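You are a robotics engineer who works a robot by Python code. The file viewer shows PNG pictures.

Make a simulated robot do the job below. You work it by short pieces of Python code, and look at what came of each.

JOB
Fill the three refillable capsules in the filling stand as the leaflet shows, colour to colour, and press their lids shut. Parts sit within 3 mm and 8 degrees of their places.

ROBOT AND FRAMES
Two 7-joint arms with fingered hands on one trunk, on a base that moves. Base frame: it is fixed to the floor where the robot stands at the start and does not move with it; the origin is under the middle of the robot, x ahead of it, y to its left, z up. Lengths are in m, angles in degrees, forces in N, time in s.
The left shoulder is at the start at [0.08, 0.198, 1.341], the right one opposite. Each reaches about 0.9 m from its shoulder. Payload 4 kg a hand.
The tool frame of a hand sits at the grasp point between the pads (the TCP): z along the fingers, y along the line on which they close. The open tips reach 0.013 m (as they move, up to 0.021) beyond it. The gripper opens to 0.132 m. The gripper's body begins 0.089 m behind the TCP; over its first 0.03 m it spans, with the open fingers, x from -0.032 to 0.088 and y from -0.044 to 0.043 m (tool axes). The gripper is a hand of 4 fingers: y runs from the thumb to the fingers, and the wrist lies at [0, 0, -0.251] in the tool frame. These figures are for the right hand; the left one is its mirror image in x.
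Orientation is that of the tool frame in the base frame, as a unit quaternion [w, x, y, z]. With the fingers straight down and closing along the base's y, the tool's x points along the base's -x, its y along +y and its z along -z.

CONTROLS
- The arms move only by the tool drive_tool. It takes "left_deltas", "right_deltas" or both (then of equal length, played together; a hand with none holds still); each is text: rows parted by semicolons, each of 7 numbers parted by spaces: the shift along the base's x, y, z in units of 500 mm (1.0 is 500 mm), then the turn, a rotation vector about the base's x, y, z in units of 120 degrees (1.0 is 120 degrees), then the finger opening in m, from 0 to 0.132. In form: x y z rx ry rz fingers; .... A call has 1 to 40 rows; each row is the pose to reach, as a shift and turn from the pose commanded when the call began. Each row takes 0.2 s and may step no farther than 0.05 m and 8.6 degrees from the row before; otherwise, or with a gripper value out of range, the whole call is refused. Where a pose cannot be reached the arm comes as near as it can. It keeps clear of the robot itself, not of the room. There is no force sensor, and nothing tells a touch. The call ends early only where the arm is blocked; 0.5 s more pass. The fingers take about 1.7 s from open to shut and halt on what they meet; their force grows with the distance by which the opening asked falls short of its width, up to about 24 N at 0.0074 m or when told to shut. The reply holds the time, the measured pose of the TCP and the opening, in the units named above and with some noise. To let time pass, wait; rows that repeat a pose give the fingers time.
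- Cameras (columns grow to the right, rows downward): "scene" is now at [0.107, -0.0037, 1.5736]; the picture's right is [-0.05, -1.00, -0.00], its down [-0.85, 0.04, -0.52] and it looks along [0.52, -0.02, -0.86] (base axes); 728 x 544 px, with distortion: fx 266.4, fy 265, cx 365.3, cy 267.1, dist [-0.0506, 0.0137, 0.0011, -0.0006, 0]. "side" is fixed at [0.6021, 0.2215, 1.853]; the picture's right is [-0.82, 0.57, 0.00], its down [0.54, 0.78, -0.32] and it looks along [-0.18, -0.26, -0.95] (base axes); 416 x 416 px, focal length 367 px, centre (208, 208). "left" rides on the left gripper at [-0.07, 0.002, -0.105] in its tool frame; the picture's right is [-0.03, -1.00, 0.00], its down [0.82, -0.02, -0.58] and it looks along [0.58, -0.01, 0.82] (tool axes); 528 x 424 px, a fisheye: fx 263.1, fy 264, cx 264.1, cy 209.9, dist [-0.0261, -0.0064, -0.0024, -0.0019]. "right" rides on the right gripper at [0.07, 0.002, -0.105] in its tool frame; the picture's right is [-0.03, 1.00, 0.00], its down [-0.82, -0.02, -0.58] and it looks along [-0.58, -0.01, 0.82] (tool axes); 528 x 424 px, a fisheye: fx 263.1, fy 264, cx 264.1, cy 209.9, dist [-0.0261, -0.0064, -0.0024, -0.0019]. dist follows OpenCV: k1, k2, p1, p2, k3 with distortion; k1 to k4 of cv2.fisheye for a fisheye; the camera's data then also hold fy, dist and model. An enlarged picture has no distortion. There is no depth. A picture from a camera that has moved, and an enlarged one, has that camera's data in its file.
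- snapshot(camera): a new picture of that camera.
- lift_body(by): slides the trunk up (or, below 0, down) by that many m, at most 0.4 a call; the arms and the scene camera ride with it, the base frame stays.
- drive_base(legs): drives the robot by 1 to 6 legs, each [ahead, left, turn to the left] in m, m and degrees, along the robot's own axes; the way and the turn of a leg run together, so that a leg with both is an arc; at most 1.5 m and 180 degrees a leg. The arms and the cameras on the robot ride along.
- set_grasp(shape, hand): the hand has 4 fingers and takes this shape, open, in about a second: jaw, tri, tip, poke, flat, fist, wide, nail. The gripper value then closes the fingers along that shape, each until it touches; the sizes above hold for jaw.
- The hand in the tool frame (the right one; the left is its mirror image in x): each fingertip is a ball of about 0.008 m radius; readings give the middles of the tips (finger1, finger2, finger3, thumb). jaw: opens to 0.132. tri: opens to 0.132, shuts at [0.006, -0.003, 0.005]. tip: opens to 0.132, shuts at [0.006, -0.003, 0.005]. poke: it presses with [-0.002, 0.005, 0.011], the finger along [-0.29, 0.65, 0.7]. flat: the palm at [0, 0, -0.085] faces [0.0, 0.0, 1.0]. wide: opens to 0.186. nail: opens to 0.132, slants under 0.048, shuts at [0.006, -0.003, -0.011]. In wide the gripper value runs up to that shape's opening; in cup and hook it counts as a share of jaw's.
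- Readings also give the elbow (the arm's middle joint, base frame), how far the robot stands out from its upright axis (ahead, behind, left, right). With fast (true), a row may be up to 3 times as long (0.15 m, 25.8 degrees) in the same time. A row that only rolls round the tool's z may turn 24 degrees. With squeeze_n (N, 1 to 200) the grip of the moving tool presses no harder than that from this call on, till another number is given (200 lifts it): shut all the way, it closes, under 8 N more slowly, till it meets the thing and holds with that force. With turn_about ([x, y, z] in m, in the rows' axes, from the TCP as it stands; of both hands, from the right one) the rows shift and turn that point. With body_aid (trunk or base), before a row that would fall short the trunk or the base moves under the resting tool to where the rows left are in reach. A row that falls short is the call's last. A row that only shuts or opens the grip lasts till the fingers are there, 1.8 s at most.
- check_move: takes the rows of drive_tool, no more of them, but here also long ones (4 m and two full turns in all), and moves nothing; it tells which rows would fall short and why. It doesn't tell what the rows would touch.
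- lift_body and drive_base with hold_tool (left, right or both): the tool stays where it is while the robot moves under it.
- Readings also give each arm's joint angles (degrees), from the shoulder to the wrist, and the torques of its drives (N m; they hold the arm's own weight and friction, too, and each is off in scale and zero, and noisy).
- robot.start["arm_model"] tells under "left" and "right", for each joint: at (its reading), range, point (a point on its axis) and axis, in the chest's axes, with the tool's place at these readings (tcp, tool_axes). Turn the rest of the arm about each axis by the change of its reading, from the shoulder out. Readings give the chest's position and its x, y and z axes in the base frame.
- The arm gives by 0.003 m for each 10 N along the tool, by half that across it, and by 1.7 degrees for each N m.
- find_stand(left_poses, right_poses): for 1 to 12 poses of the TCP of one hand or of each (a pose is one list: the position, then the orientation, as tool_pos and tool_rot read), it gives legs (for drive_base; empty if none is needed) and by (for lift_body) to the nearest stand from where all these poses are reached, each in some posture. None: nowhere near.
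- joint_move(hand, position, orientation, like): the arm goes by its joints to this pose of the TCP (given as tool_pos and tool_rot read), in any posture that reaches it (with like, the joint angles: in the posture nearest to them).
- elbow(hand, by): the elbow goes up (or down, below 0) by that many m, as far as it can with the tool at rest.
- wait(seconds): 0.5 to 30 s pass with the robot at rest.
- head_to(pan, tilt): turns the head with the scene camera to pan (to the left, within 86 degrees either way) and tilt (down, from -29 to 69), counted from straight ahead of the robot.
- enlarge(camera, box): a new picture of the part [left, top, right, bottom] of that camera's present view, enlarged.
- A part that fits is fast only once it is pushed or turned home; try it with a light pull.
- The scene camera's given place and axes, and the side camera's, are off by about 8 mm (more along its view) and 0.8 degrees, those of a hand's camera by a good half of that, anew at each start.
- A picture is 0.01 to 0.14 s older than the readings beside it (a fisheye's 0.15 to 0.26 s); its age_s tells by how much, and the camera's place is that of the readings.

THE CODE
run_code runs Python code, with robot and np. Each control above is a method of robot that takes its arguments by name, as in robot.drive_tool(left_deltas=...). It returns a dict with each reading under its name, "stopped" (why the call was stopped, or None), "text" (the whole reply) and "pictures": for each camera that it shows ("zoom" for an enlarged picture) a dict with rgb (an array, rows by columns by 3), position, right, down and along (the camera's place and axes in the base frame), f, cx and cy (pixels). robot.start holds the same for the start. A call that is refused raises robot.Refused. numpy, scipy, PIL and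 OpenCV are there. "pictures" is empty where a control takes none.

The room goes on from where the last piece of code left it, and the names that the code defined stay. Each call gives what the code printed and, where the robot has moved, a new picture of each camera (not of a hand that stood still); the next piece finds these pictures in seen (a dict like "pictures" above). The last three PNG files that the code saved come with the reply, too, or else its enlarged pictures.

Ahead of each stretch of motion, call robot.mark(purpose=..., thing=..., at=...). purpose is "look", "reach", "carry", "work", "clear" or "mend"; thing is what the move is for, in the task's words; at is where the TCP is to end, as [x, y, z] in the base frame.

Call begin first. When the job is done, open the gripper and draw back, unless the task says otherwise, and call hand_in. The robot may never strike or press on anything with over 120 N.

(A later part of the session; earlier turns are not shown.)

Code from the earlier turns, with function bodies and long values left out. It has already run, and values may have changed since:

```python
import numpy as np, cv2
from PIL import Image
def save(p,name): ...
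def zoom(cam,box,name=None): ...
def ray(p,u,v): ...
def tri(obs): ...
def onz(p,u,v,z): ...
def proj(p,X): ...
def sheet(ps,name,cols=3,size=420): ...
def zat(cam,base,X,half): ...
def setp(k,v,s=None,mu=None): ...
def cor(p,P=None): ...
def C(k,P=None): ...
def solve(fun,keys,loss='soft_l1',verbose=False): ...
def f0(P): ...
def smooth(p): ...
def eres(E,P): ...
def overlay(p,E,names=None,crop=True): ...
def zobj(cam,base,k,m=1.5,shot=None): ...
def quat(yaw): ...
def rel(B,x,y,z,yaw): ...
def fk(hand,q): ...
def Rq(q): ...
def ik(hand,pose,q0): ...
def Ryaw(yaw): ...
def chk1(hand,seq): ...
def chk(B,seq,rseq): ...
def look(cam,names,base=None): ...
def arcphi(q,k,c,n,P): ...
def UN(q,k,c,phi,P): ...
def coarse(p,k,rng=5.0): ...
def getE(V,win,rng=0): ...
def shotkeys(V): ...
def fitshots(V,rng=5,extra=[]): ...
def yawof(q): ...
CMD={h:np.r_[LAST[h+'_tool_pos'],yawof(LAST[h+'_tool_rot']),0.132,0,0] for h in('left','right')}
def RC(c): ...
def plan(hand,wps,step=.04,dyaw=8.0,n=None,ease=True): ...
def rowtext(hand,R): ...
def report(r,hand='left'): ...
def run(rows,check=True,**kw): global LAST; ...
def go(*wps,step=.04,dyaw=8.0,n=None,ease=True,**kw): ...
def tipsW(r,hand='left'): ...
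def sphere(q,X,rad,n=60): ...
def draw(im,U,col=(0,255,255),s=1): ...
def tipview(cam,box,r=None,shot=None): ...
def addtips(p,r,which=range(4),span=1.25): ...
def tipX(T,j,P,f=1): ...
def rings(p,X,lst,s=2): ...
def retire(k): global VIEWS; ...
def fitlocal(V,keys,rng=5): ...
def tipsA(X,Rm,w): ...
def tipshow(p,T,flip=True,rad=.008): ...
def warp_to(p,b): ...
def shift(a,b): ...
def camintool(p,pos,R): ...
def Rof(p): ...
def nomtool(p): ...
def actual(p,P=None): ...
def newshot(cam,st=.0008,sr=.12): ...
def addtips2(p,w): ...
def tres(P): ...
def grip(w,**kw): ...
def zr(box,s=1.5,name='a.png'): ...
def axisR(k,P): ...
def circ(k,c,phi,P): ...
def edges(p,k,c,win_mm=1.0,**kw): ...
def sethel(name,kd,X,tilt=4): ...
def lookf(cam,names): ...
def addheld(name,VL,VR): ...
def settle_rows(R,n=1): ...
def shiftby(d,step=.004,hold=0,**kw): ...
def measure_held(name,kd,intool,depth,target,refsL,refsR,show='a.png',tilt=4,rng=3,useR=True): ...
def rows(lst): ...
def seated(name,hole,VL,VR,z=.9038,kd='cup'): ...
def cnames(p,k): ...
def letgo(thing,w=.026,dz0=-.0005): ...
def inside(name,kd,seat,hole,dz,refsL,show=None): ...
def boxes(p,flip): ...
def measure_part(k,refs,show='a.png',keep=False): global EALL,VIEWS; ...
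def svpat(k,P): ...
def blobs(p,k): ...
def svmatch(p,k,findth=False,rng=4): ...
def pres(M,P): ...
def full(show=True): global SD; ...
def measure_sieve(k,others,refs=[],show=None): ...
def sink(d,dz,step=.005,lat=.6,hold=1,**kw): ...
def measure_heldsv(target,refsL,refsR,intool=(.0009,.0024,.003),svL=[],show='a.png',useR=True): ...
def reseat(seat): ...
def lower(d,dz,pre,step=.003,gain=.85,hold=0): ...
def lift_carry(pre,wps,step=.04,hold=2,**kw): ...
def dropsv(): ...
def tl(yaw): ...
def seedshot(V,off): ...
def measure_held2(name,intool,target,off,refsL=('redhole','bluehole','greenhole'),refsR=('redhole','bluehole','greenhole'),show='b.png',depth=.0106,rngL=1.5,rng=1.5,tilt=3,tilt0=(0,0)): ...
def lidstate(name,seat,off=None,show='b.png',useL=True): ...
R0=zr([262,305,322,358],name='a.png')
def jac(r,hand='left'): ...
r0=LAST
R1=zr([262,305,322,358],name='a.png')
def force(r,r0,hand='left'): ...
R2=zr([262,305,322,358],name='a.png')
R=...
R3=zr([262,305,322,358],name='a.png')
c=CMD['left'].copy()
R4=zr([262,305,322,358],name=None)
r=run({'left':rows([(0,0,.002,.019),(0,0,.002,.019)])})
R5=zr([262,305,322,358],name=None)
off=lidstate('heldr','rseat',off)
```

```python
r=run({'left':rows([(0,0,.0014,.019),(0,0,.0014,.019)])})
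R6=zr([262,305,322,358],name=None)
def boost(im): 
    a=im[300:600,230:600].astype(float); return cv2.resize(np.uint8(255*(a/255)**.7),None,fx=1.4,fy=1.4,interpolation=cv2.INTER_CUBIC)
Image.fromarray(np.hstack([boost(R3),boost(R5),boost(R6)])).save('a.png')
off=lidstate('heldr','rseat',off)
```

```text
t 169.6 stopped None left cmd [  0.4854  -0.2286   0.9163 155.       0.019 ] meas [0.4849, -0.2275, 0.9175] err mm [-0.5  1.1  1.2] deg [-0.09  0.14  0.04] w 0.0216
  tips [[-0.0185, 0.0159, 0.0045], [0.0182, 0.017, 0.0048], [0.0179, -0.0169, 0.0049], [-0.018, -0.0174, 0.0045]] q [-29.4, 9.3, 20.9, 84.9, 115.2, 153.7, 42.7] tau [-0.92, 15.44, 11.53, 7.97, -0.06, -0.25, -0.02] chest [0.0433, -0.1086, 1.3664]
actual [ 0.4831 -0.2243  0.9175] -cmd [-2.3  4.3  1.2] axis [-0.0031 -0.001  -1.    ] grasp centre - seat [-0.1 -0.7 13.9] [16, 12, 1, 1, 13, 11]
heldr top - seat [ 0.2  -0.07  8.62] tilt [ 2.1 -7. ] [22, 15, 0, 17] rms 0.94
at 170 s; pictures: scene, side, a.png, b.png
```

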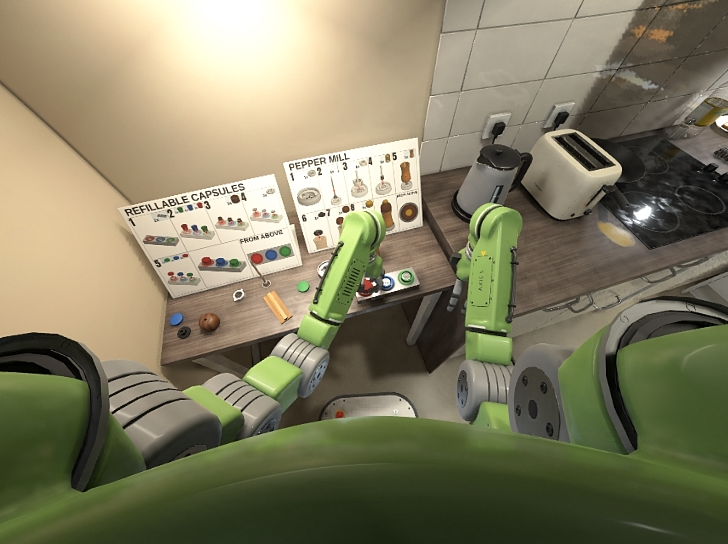

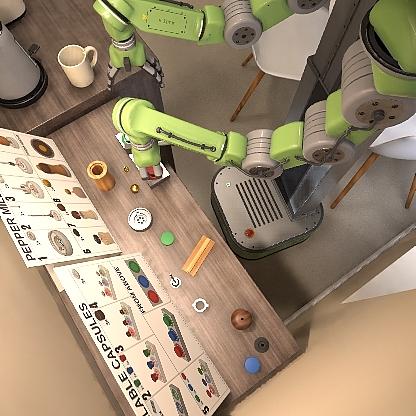

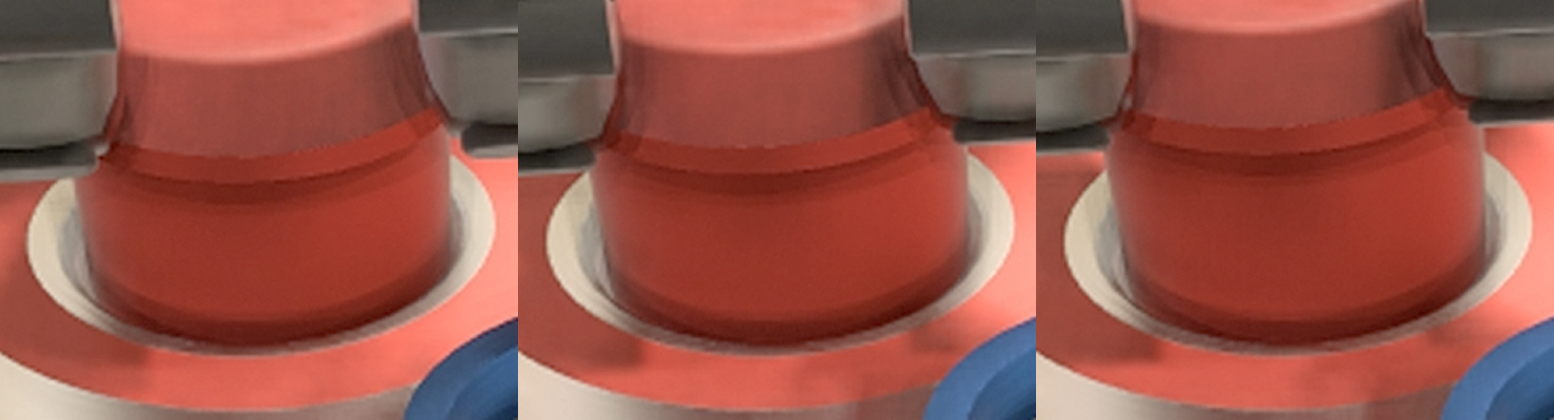

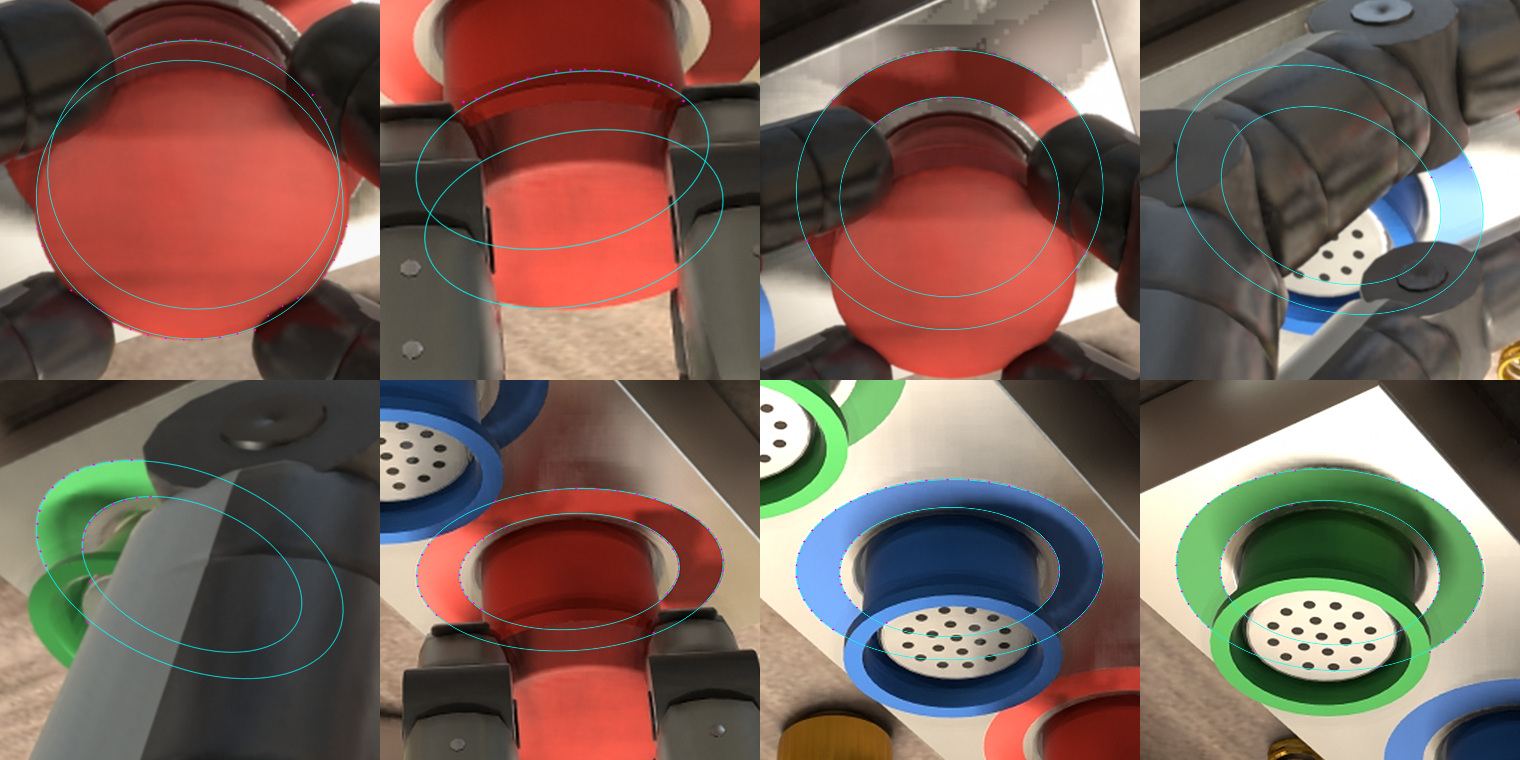

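```python
def boost2(im): 
    a=im[230:480,215:615].astype(float); return cv2.resize(np.uint8(np.clip(255*(a/200)**.7,0,255)),None,fx=1.9,fy=1.9,interpolation=cv2.INTER_CUBIC)
Image.fromarray(np.vstack([np.hstack([boost2(R0),boost2(R1)]),np.hstack([boost2(R2),boost2(R6)])])).save('a.png')
zoom('left',[225,125,320,225],None); p=zoom('left',[215,125,330,240]); Image.fromarray(p['rgb']).save('b.png')
```

```text
at 170 s; pictures: a.png, b.png
```

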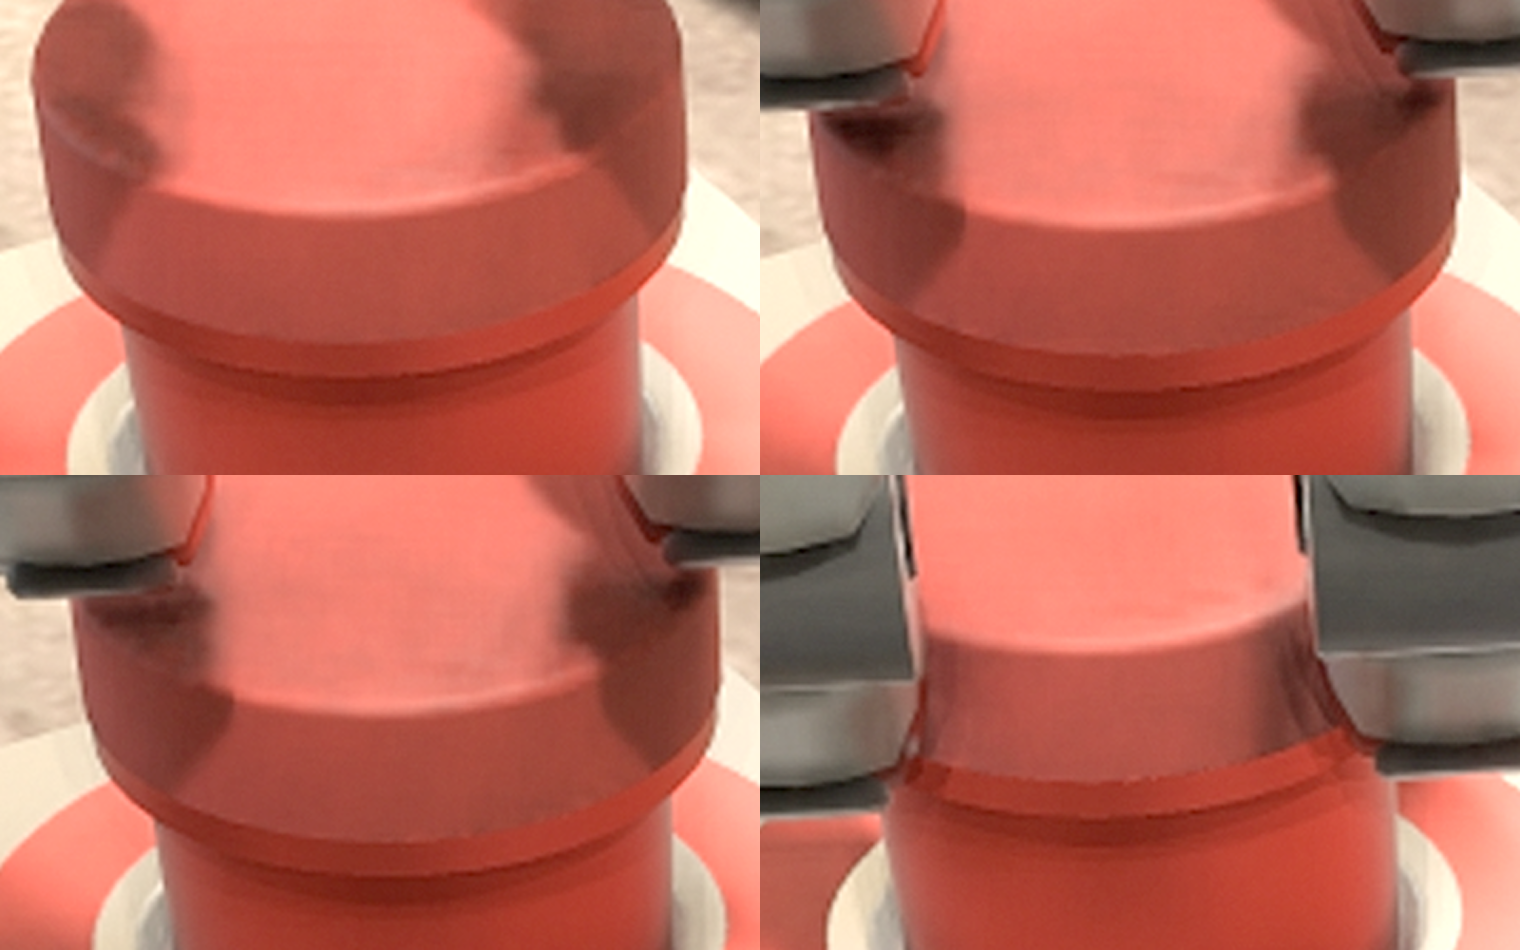

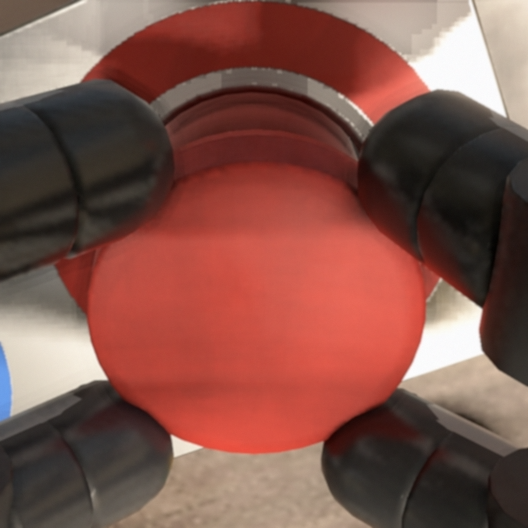

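```python
c=CMD['left'].copy(); g=C('glid').copy(); print(g)
robot.mark(purpose='clear',thing='red capsule',at=[float(c[0]),float(c[1]),.93])
r=run({'left':rows([(0,0,-.0025,.019),(0,0,-.005,.019),(0,0,-.005,.024),(0,0,-.004,.03),(0,0,.004,.03),(0,0,.016,.03)])},squeeze_n=8)
robot.mark(purpose='reach',thing='green lid',at=[float(g[0]+.002),float(g[1]-.0022),.8735])
r=run({'left':settle_rows(plan('left',[(.492,-.20,.942,156,.033),(.545,-.07,.925,160,.04),(g[0]+.002,g[1]-.0022,.897,160,.04)],step=.035),2)})
d,V=measure_part('glid',['redhole','bluehole'],show='b.png')
lidstate('heldr','rseat',useL=False,show=None)
zr([262,305,322,358],name='a.png');
```

```text
[ 0.5572 -0.041   0.8725]
t 171.3 stopped None left cmd [  0.4854  -0.2286   0.9323 155.       0.03  ] meas [0.4841, -0.226, 0.9339] err mm [-1.3  2.6  1.6] deg [-0.   -0.    0.04] w 0.031
  tips [[-0.018, 0.022, 0.0047], [0.0183, 0.0218, 0.0053], [0.0173, -0.022, 0.0049], [-0.0191, -0.0231, 0.0051]] q [-29.5, 7.5, 26.0, 83.4, 110.1, 159.3, 37.7] tau [-1.16, 15.34, 11.12, 7.94, 0.11, -0.18, -0.01] chest [0.043, -0.1085, 1.3664]
t 173.4 stopped None left cmd [  0.5592  -0.0432   0.897  160.       0.04  ] meas [0.559, -0.0423, 0.8994] err mm [-0.2  0.9  2.4] deg [-0.02 -0.11  0.19] w 0.0416
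  tips [[-0.0177, 0.0276, 0.0048], [0.0175, 0.0284, 0.0056], [0.0178, -0.0283, 0.0051], [-0.0185, -0.0287, 0.0058]] q [-2.4, 2.0, 24.4, 86.9, 119.1, 148.9, 24.7] tau [-1.61, 13.46, 10.6, 8.4, 0.15, -0.21, 0.01] chest [0.0427, -0.1066, 1.3667]
actual [ 0.558  -0.0394  0.9   ] -cmd [-1.2  3.8  3. ] axis [-0.0003 -0.0029 -1.    ] | part top - grasp centre mm [ -0.8   0.9 -27.5] map [ 0.5572 -0.041   0.8725] seen [ 0.5572 -0.0411  0.8725] rms 0.72
heldr top - seat [0.43 0.74 8.3 ] tilt [-0.1 -0. ] [23, 21] rms 0.13
at 173 s; pictures: scene, left, side, b.png, a.png
```

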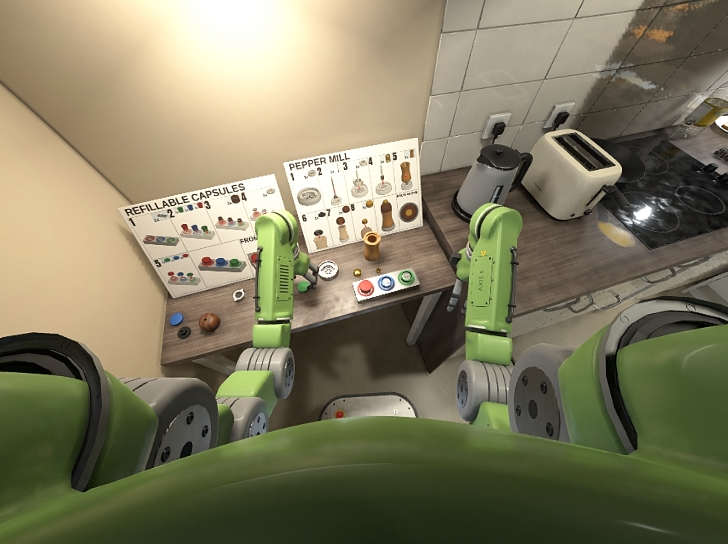

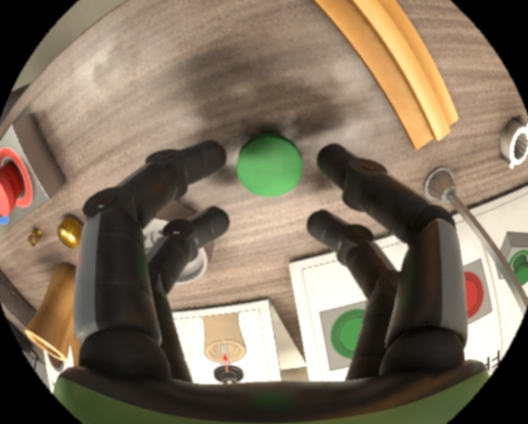

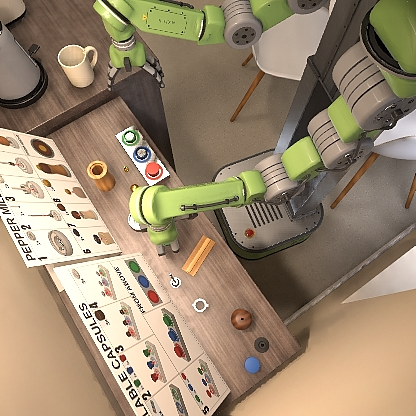

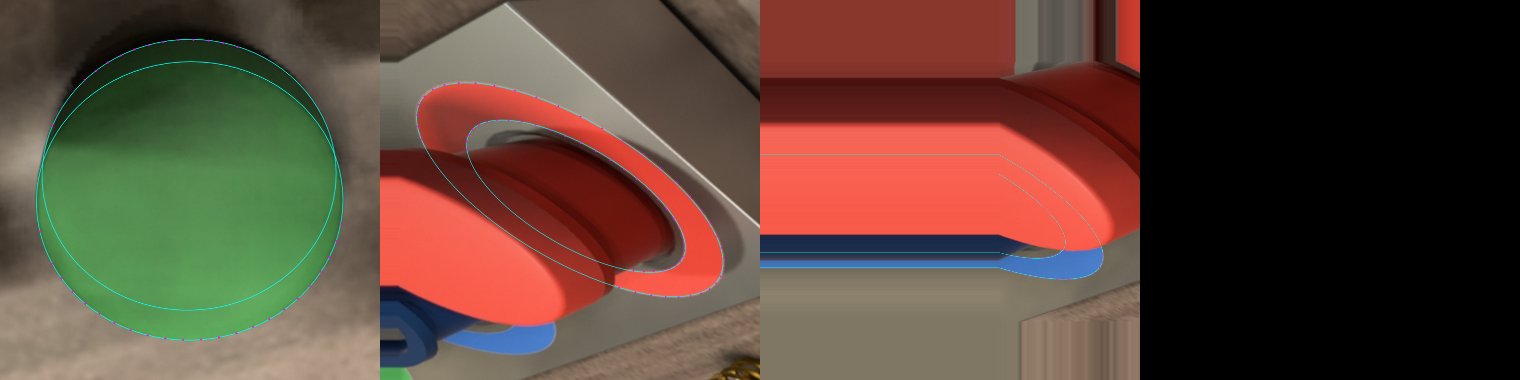

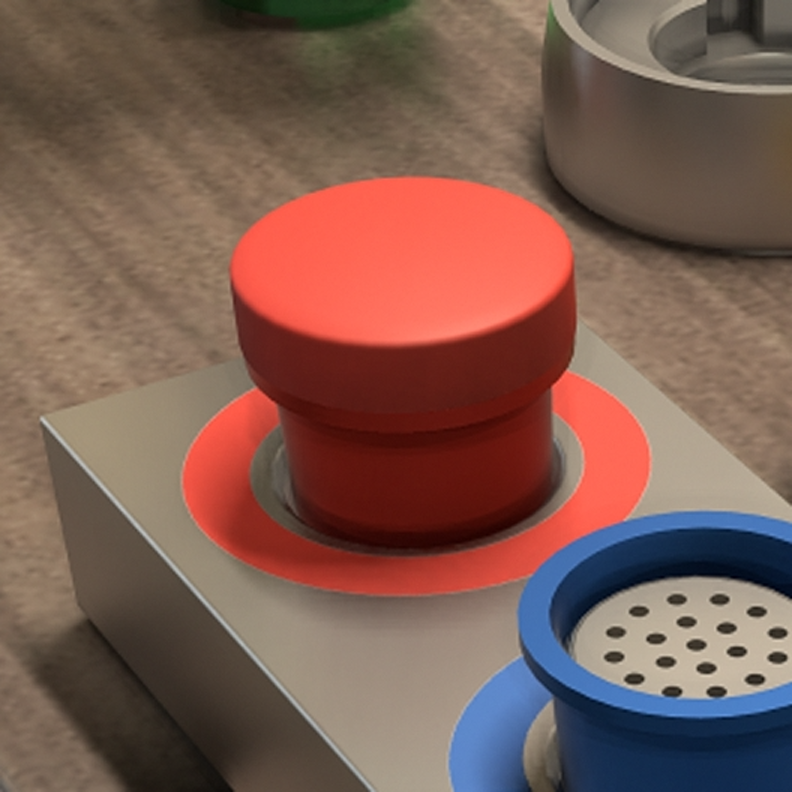

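```python
c=CMD['left'].copy(); x,y=c[0]+d[0]*.6,c[1]+d[1]*.6
R1=plan('left',[(x,y,c[2]-.008),(x,y,c[2]-.0235)],step=.005)
R2=np.array([[x,y,c[2]-.0238,c[3],w,0,0] for w in (.032,.025,.018)])
r=run({'left':np.vstack([R1,R2])},squeeze_n=7)
d,it,off,VV=measure_held2('heldg',(-.0005,.001,.0033),np.array([g[0],g[1],.8619]),(-.0012,.0038,.003),refsL=('redhole',),rngL=2,rng=2)
zr([262,325,322,378],name='a.png');
```

```text
t 177.1 stopped None left cmd [  0.5587  -0.0427   0.8732 160.       0.018 ] meas [0.5589, -0.041, 0.8743] err mm [0.2 1.7 1.1] deg [-0.02 -0.11  0.19] w 0.0231
  tips [[-0.0181, 0.0157, 0.004], [0.0174, 0.0138, 0.0029], [0.0182, -0.0162, 0.0039], [-0.0191, -0.017, 0.0036]] q [-2.3, 3.4, 19.2, 87.2, 125.2, 141.2, 30.7] tau [-1.18, 13.17, 10.68, 8.51, 0.03, -0.15, -0.03] chest [0.043, -0.1066, 1.3667]
actual [ 0.5577 -0.039   0.875 ] -cmd [-1.   3.7  1.8] axis [ 0.0035  0.0004 -1.    ] | held top [ 0.5572 -0.0401  0.873 ] tilt [-0.2  0.7] in tool [-0.2  1.2  2. ] | bottom-target mm [-0.2  0.9  0.5] n [20, 2, 10, 10] [21, 18] rms 0.82 0.77
at 177 s; pictures: scene, left, side, b.png, a.png
```

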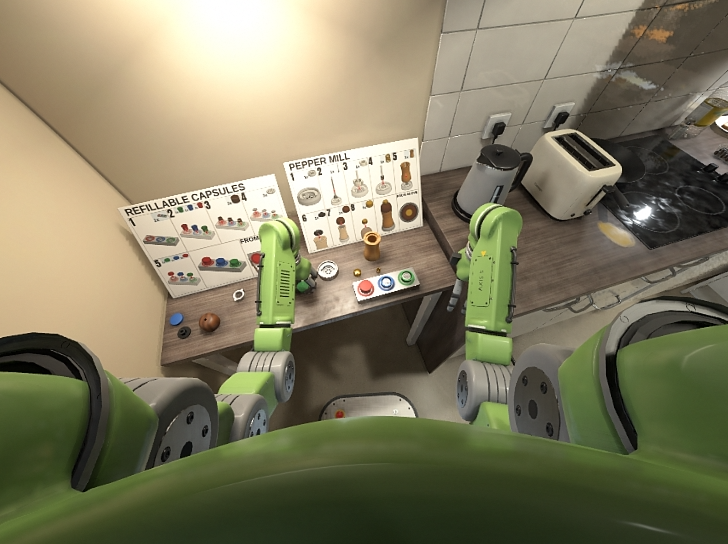

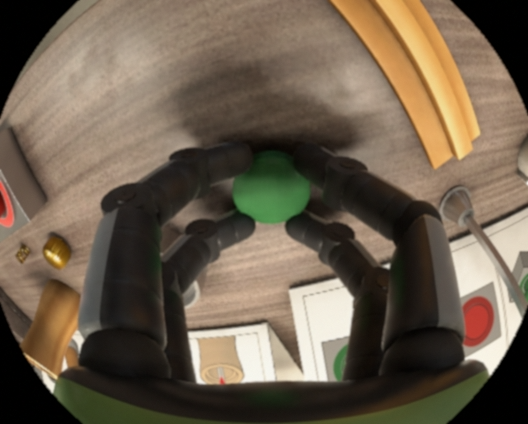

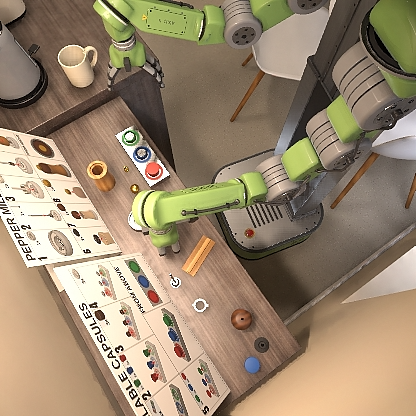

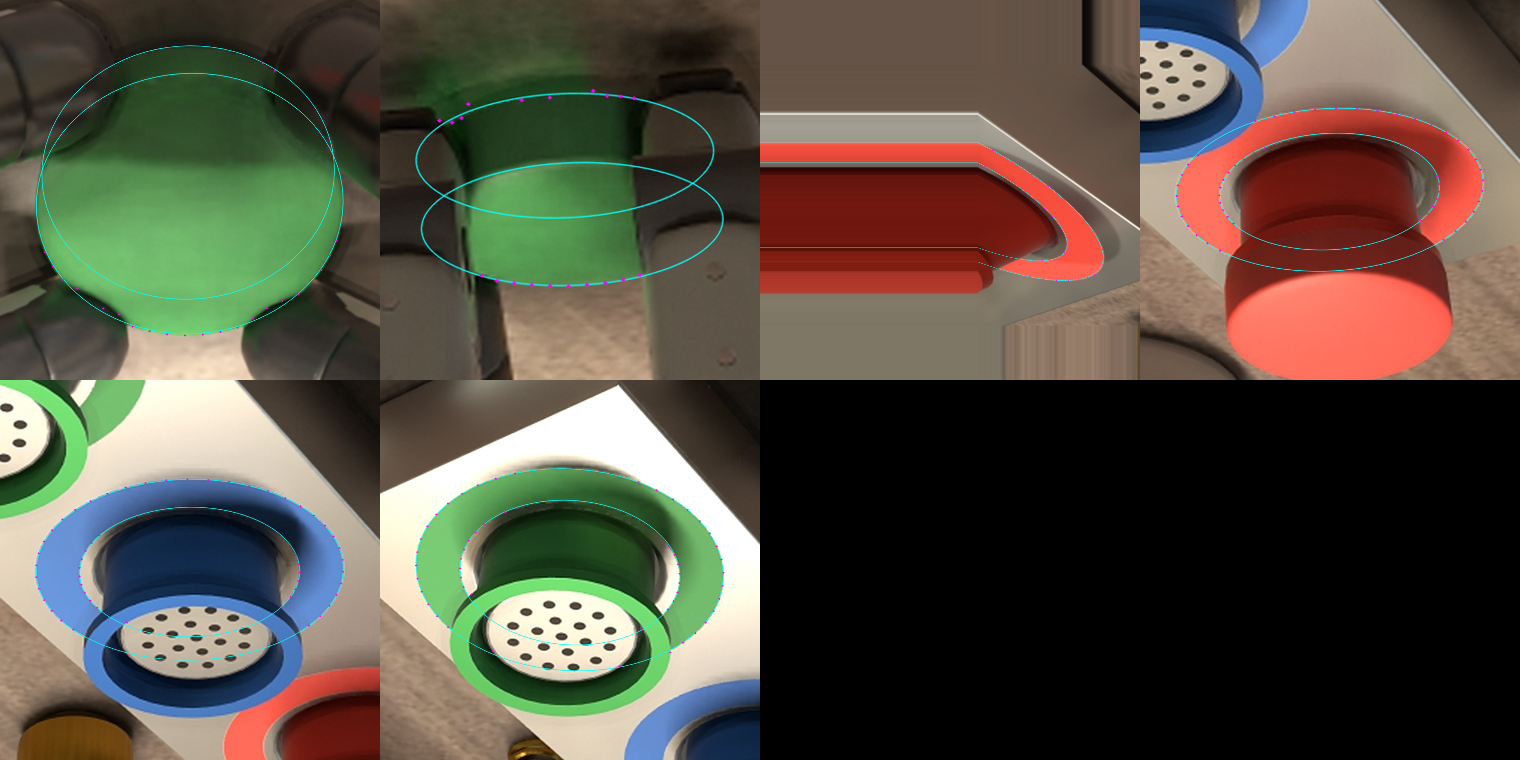

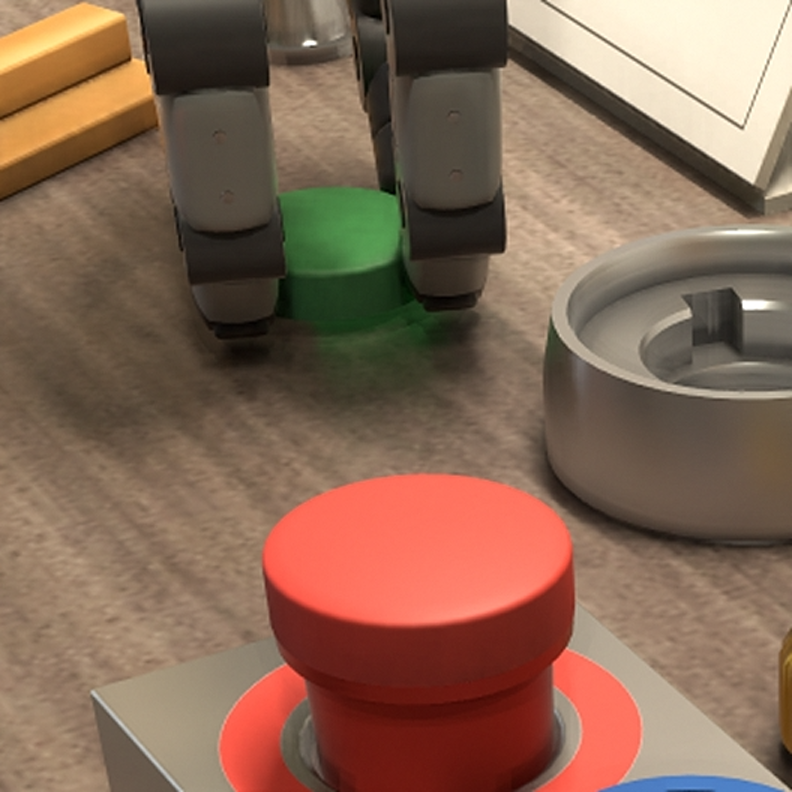

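```python
retire('glid')
s=reseat('gseat').copy(); print(s)
robot.mark(purpose='carry',thing='green lid',at=[float(s[0]+.003),float(s[1]-.0028),.9115])
r=lift_carry([(0,0,.004,.018),(0,0,.012,.018)],[(.55,-.058,.915,160),(.508,-.17,.946,156),(s[0]+.003,s[1]+.04,.941,150),(s[0]+.003,s[1]-.0028,.9225,148)],step=.035,hold=2)
d,it,off,VV=measure_held2('heldg',it,s,(-.0022,.0035,.002),rngL=2.5,rng=2)
zr([200,250,285,325],name='a.png');
```

```text
gseat moved [-0.1  0.   0. ] [48, 46]
[ 0.4823 -0.3582  0.9038]
t 180.5 stopped None left cmd [  0.4853  -0.361    0.9225 148.       0.018 ] meas [0.4846, -0.3608, 0.9252] err mm [-0.7  0.2  2.7] deg [-0.14 -0.08 -0.05] w 0.0226
  tips [[-0.0182, 0.0162, 0.0027], [0.0173, 0.0134, 0.0036], [0.0182, -0.0162, 0.0039], [-0.0191, -0.017, 0.0036]] q [-40.1, 34.7, 5.1, 67.1, 129.0, 135.8, 60.2] tau [-0.53, 19.53, 12.5, 8.52, 0.15, -0.22, 0.05] chest [0.0433, -0.1087, 1.3659]
actual [ 0.4828 -0.3592  0.9255] -cmd [-2.5  1.8  3. ] axis [-0.0024 -0.0005 -1.    ] | held top [ 0.482  -0.361   0.9234] tilt [1.6 1.6] in tool [0.3 1.9 2.1] | bottom-target mm [-0.6 -2.5  9.1] n [17, 5, 13, 10] [32, 18, 40, 12, 11, 13] rms 0.67 0.8
at 181 s; pictures: scene, left, side, b.png, a.png
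```

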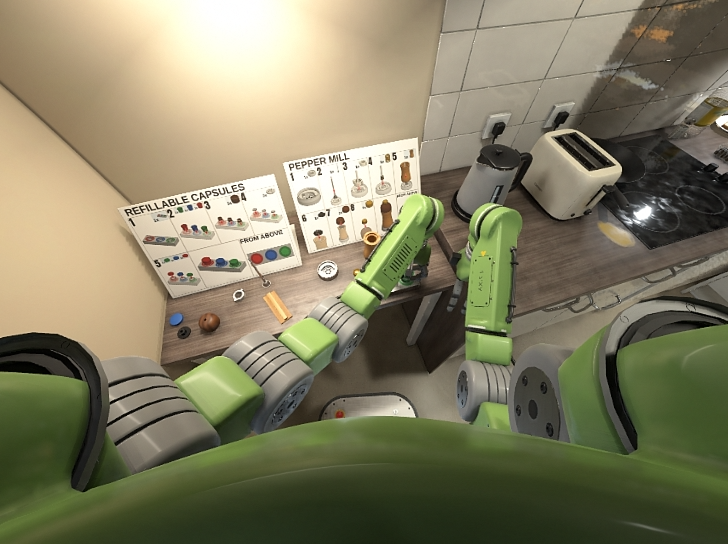

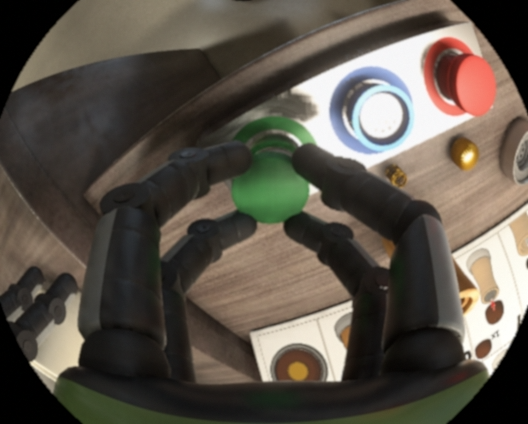

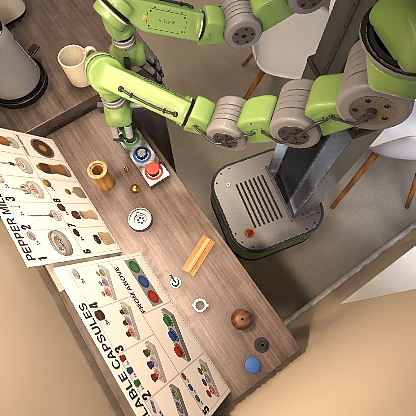

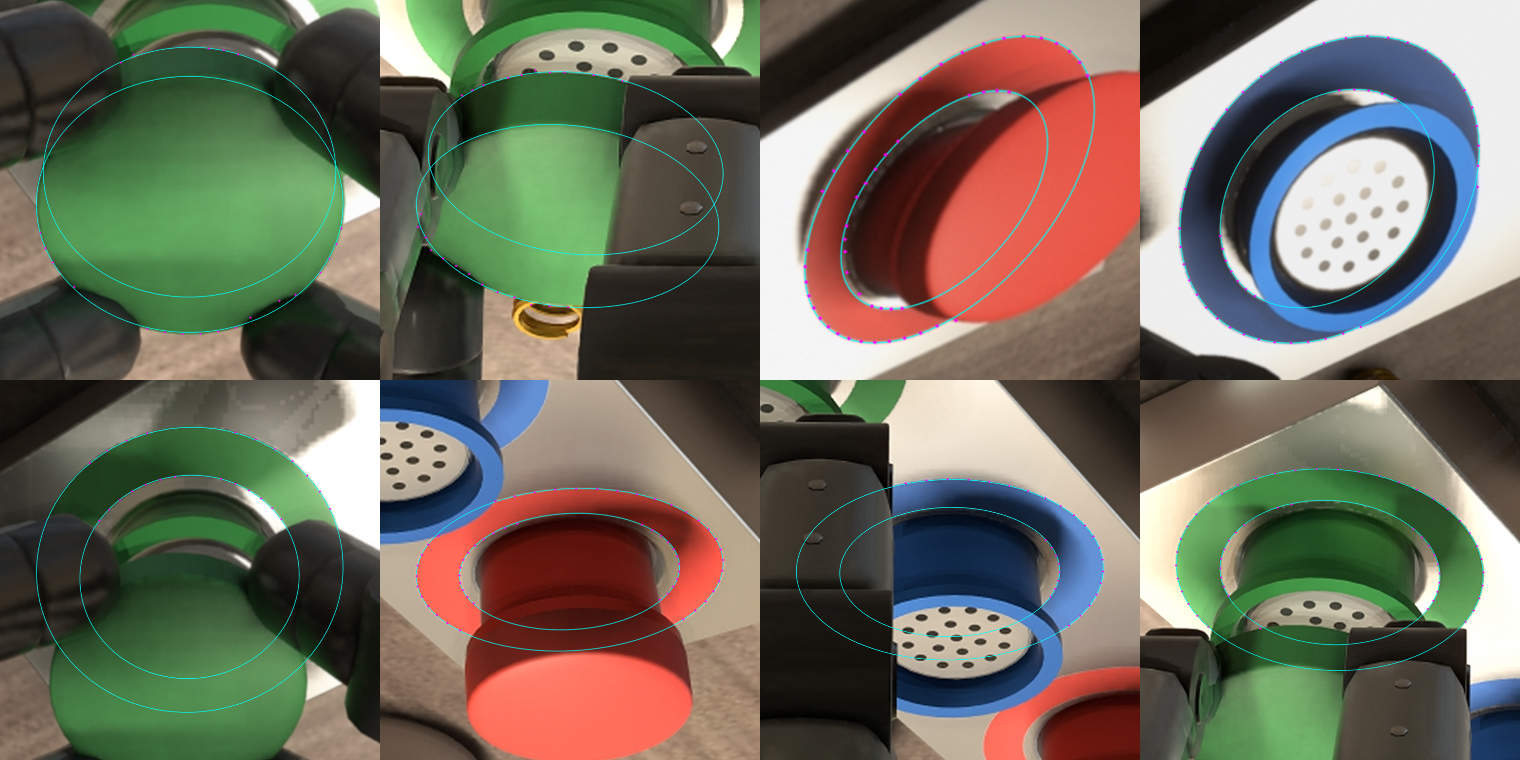

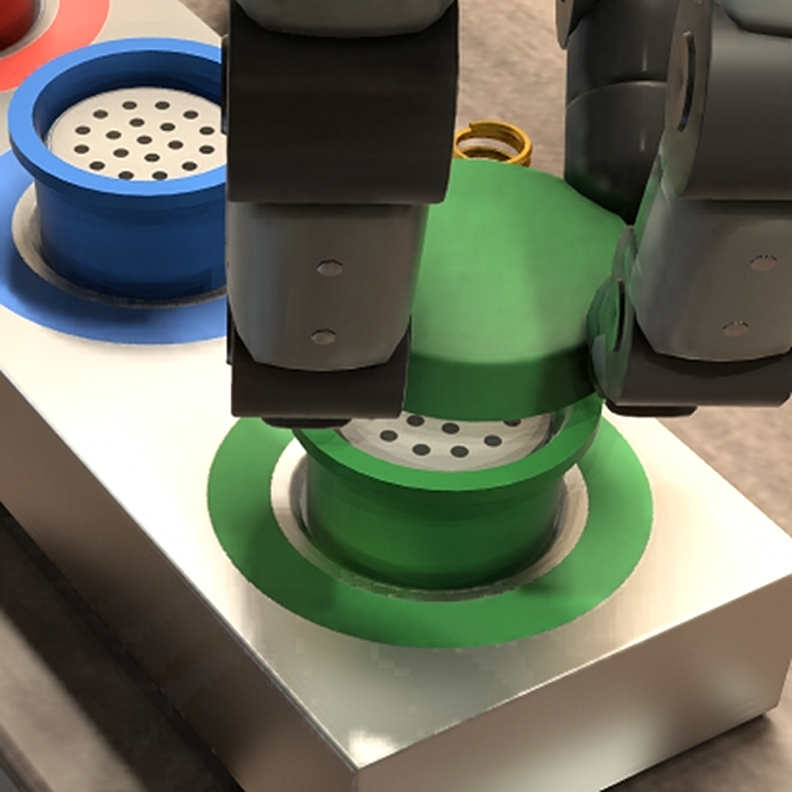

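```python
r=lower(d,.0065,.003,step=.003,gain=.75,hold=1)
d,it,off,VV=measure_held2('heldg',it,s,off,rngL=2,rng=1.5,tilt0=(1,1))
zr([200,250,285,325],name='a.png');
```

```text
t 182.0 stopped None left cmd [  0.4858  -0.3591   0.916  148.       0.018 ] meas [0.4866, -0.3591, 0.9165] err mm [0.8 0.  0.5] deg [-0.14 -0.08 -0.05] w 0.0226
  tips [[-0.0182, 0.0164, 0.004], [0.0173, 0.0134, 0.0036], [0.0174, -0.0158, 0.0042], [-0.0191, -0.017, 0.0036]] q [-39.9, 34.4, 4.5, 67.2, 130.1, 134.2, 61.1] tau [-1.38, 19.65, 12.39, 8.49, 0.02, -0.15, -0.01] chest [0.0434, -0.109, 1.3659]
actual [ 0.4845 -0.3561  0.9177] -cmd [-1.3  3.   1.7] axis [-0.0009 -0.0014 -1.    ] | held top [ 0.4836 -0.3576  0.9156] tilt [0.4 0.9] in tool [-0.   1.7  2.1] | bottom-target mm [1.1 0.7 1.3] n [17, 7, 9, 13] [33, 21, 40, 12, 16, 13] rms 0.8 0.97
at 182 s; pictures: scene, left, side, b.png, a.png
```

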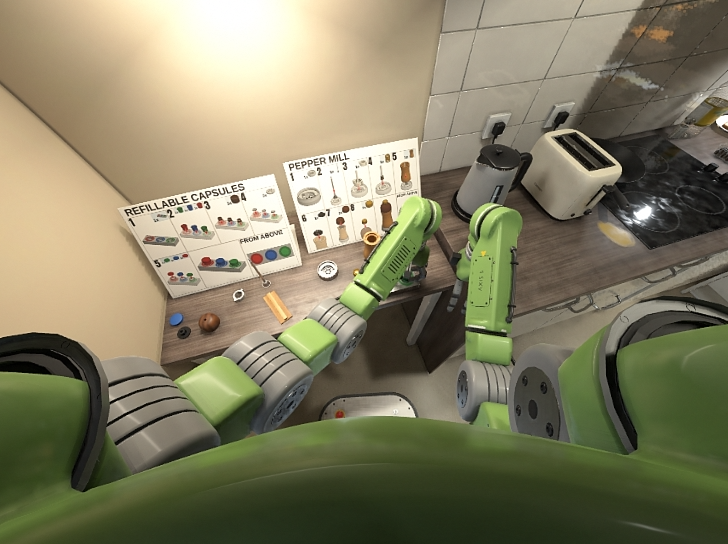

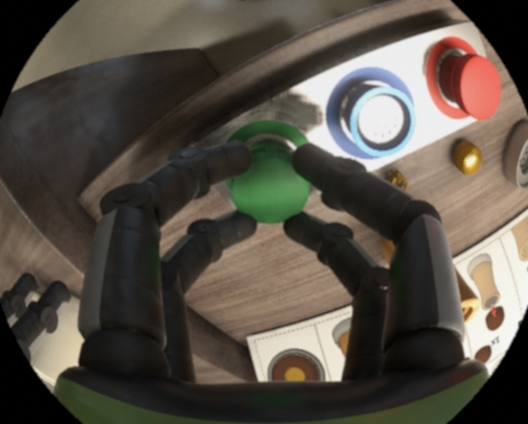

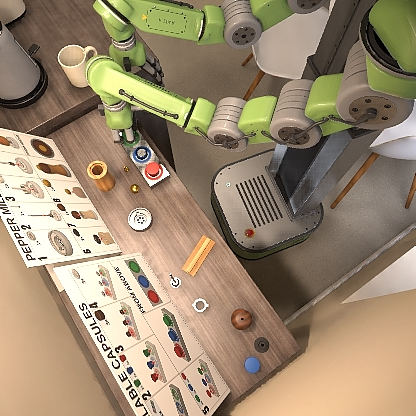

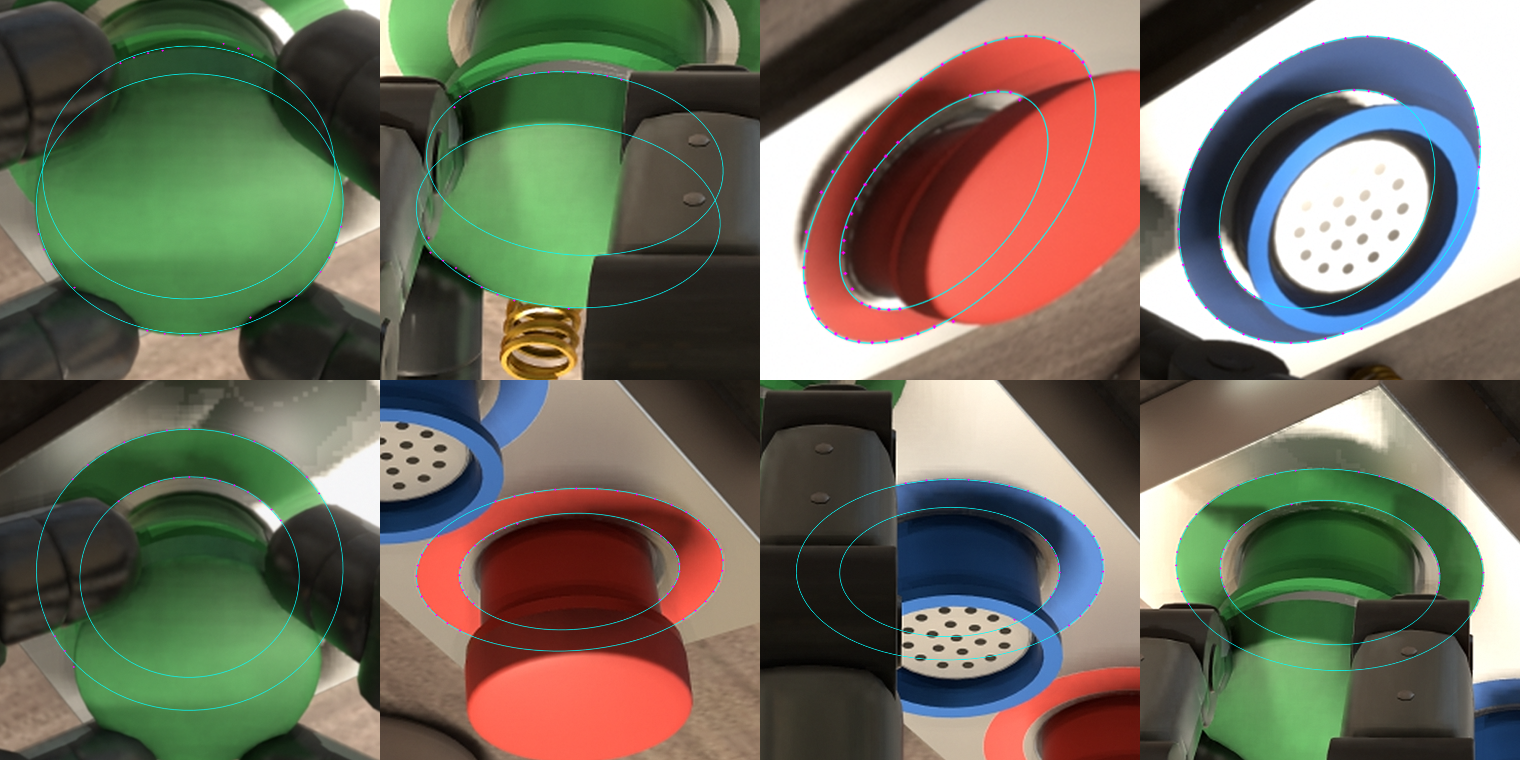

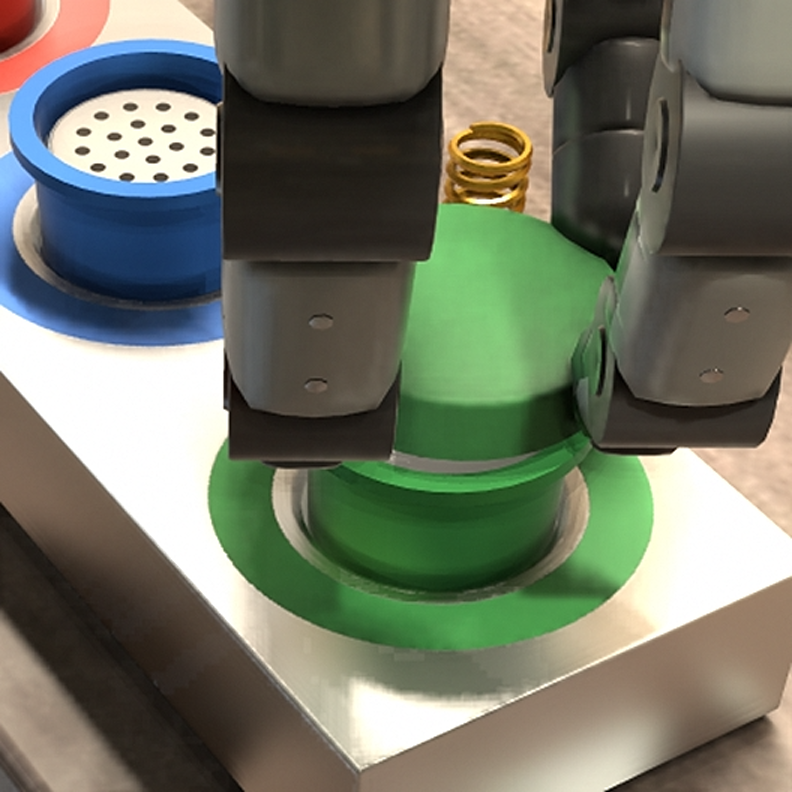

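```python
r=lower(d,.0052,.0008,step=.0025,gain=.75,hold=1)
d,it,off,VV=measure_held2('heldg',it,s,off,rngL=2,rng=1.5)
G0=zr([200,250,285,325],name='a.png');
```

```text
t 183.5 stopped None left cmd [  0.485   -0.3596   0.9108 148.       0.018 ] meas [0.4841, -0.3599, 0.9132] err mm [-0.9 -0.3  2.4] deg [-0.17 -0.19 -0.05] w 0.0223
  tips [[-0.0182, 0.0164, 0.004], [0.0179, 0.0132, 0.003], [0.0174, -0.0158, 0.0042], [-0.0192, -0.0158, 0.0044]] q [-40.1, 34.5, 4.0, 66.9, 131.0, 133.0, 62.1] tau [-1.23, 19.17, 11.02, 7.32, 0.08, -0.14, -0.05] chest [0.043, -0.1088, 1.3659]
actual [ 0.4829 -0.357   0.9139] -cmd [-2.1  2.6  3.1] axis [-0.0024 -0.003  -1.    ] | held top [ 0.4817 -0.3588  0.9121] tilt [0.7 0.9] in tool [-0.1  2.1  1.7] | bottom-target mm [-0.8 -0.4 -2.2] n [18, 11, 12, 12] [32, 20, 34, 12, 18, 11] rms 0.7 0.89
at 183 s; pictures: scene, left, side, b.png, a.png
```

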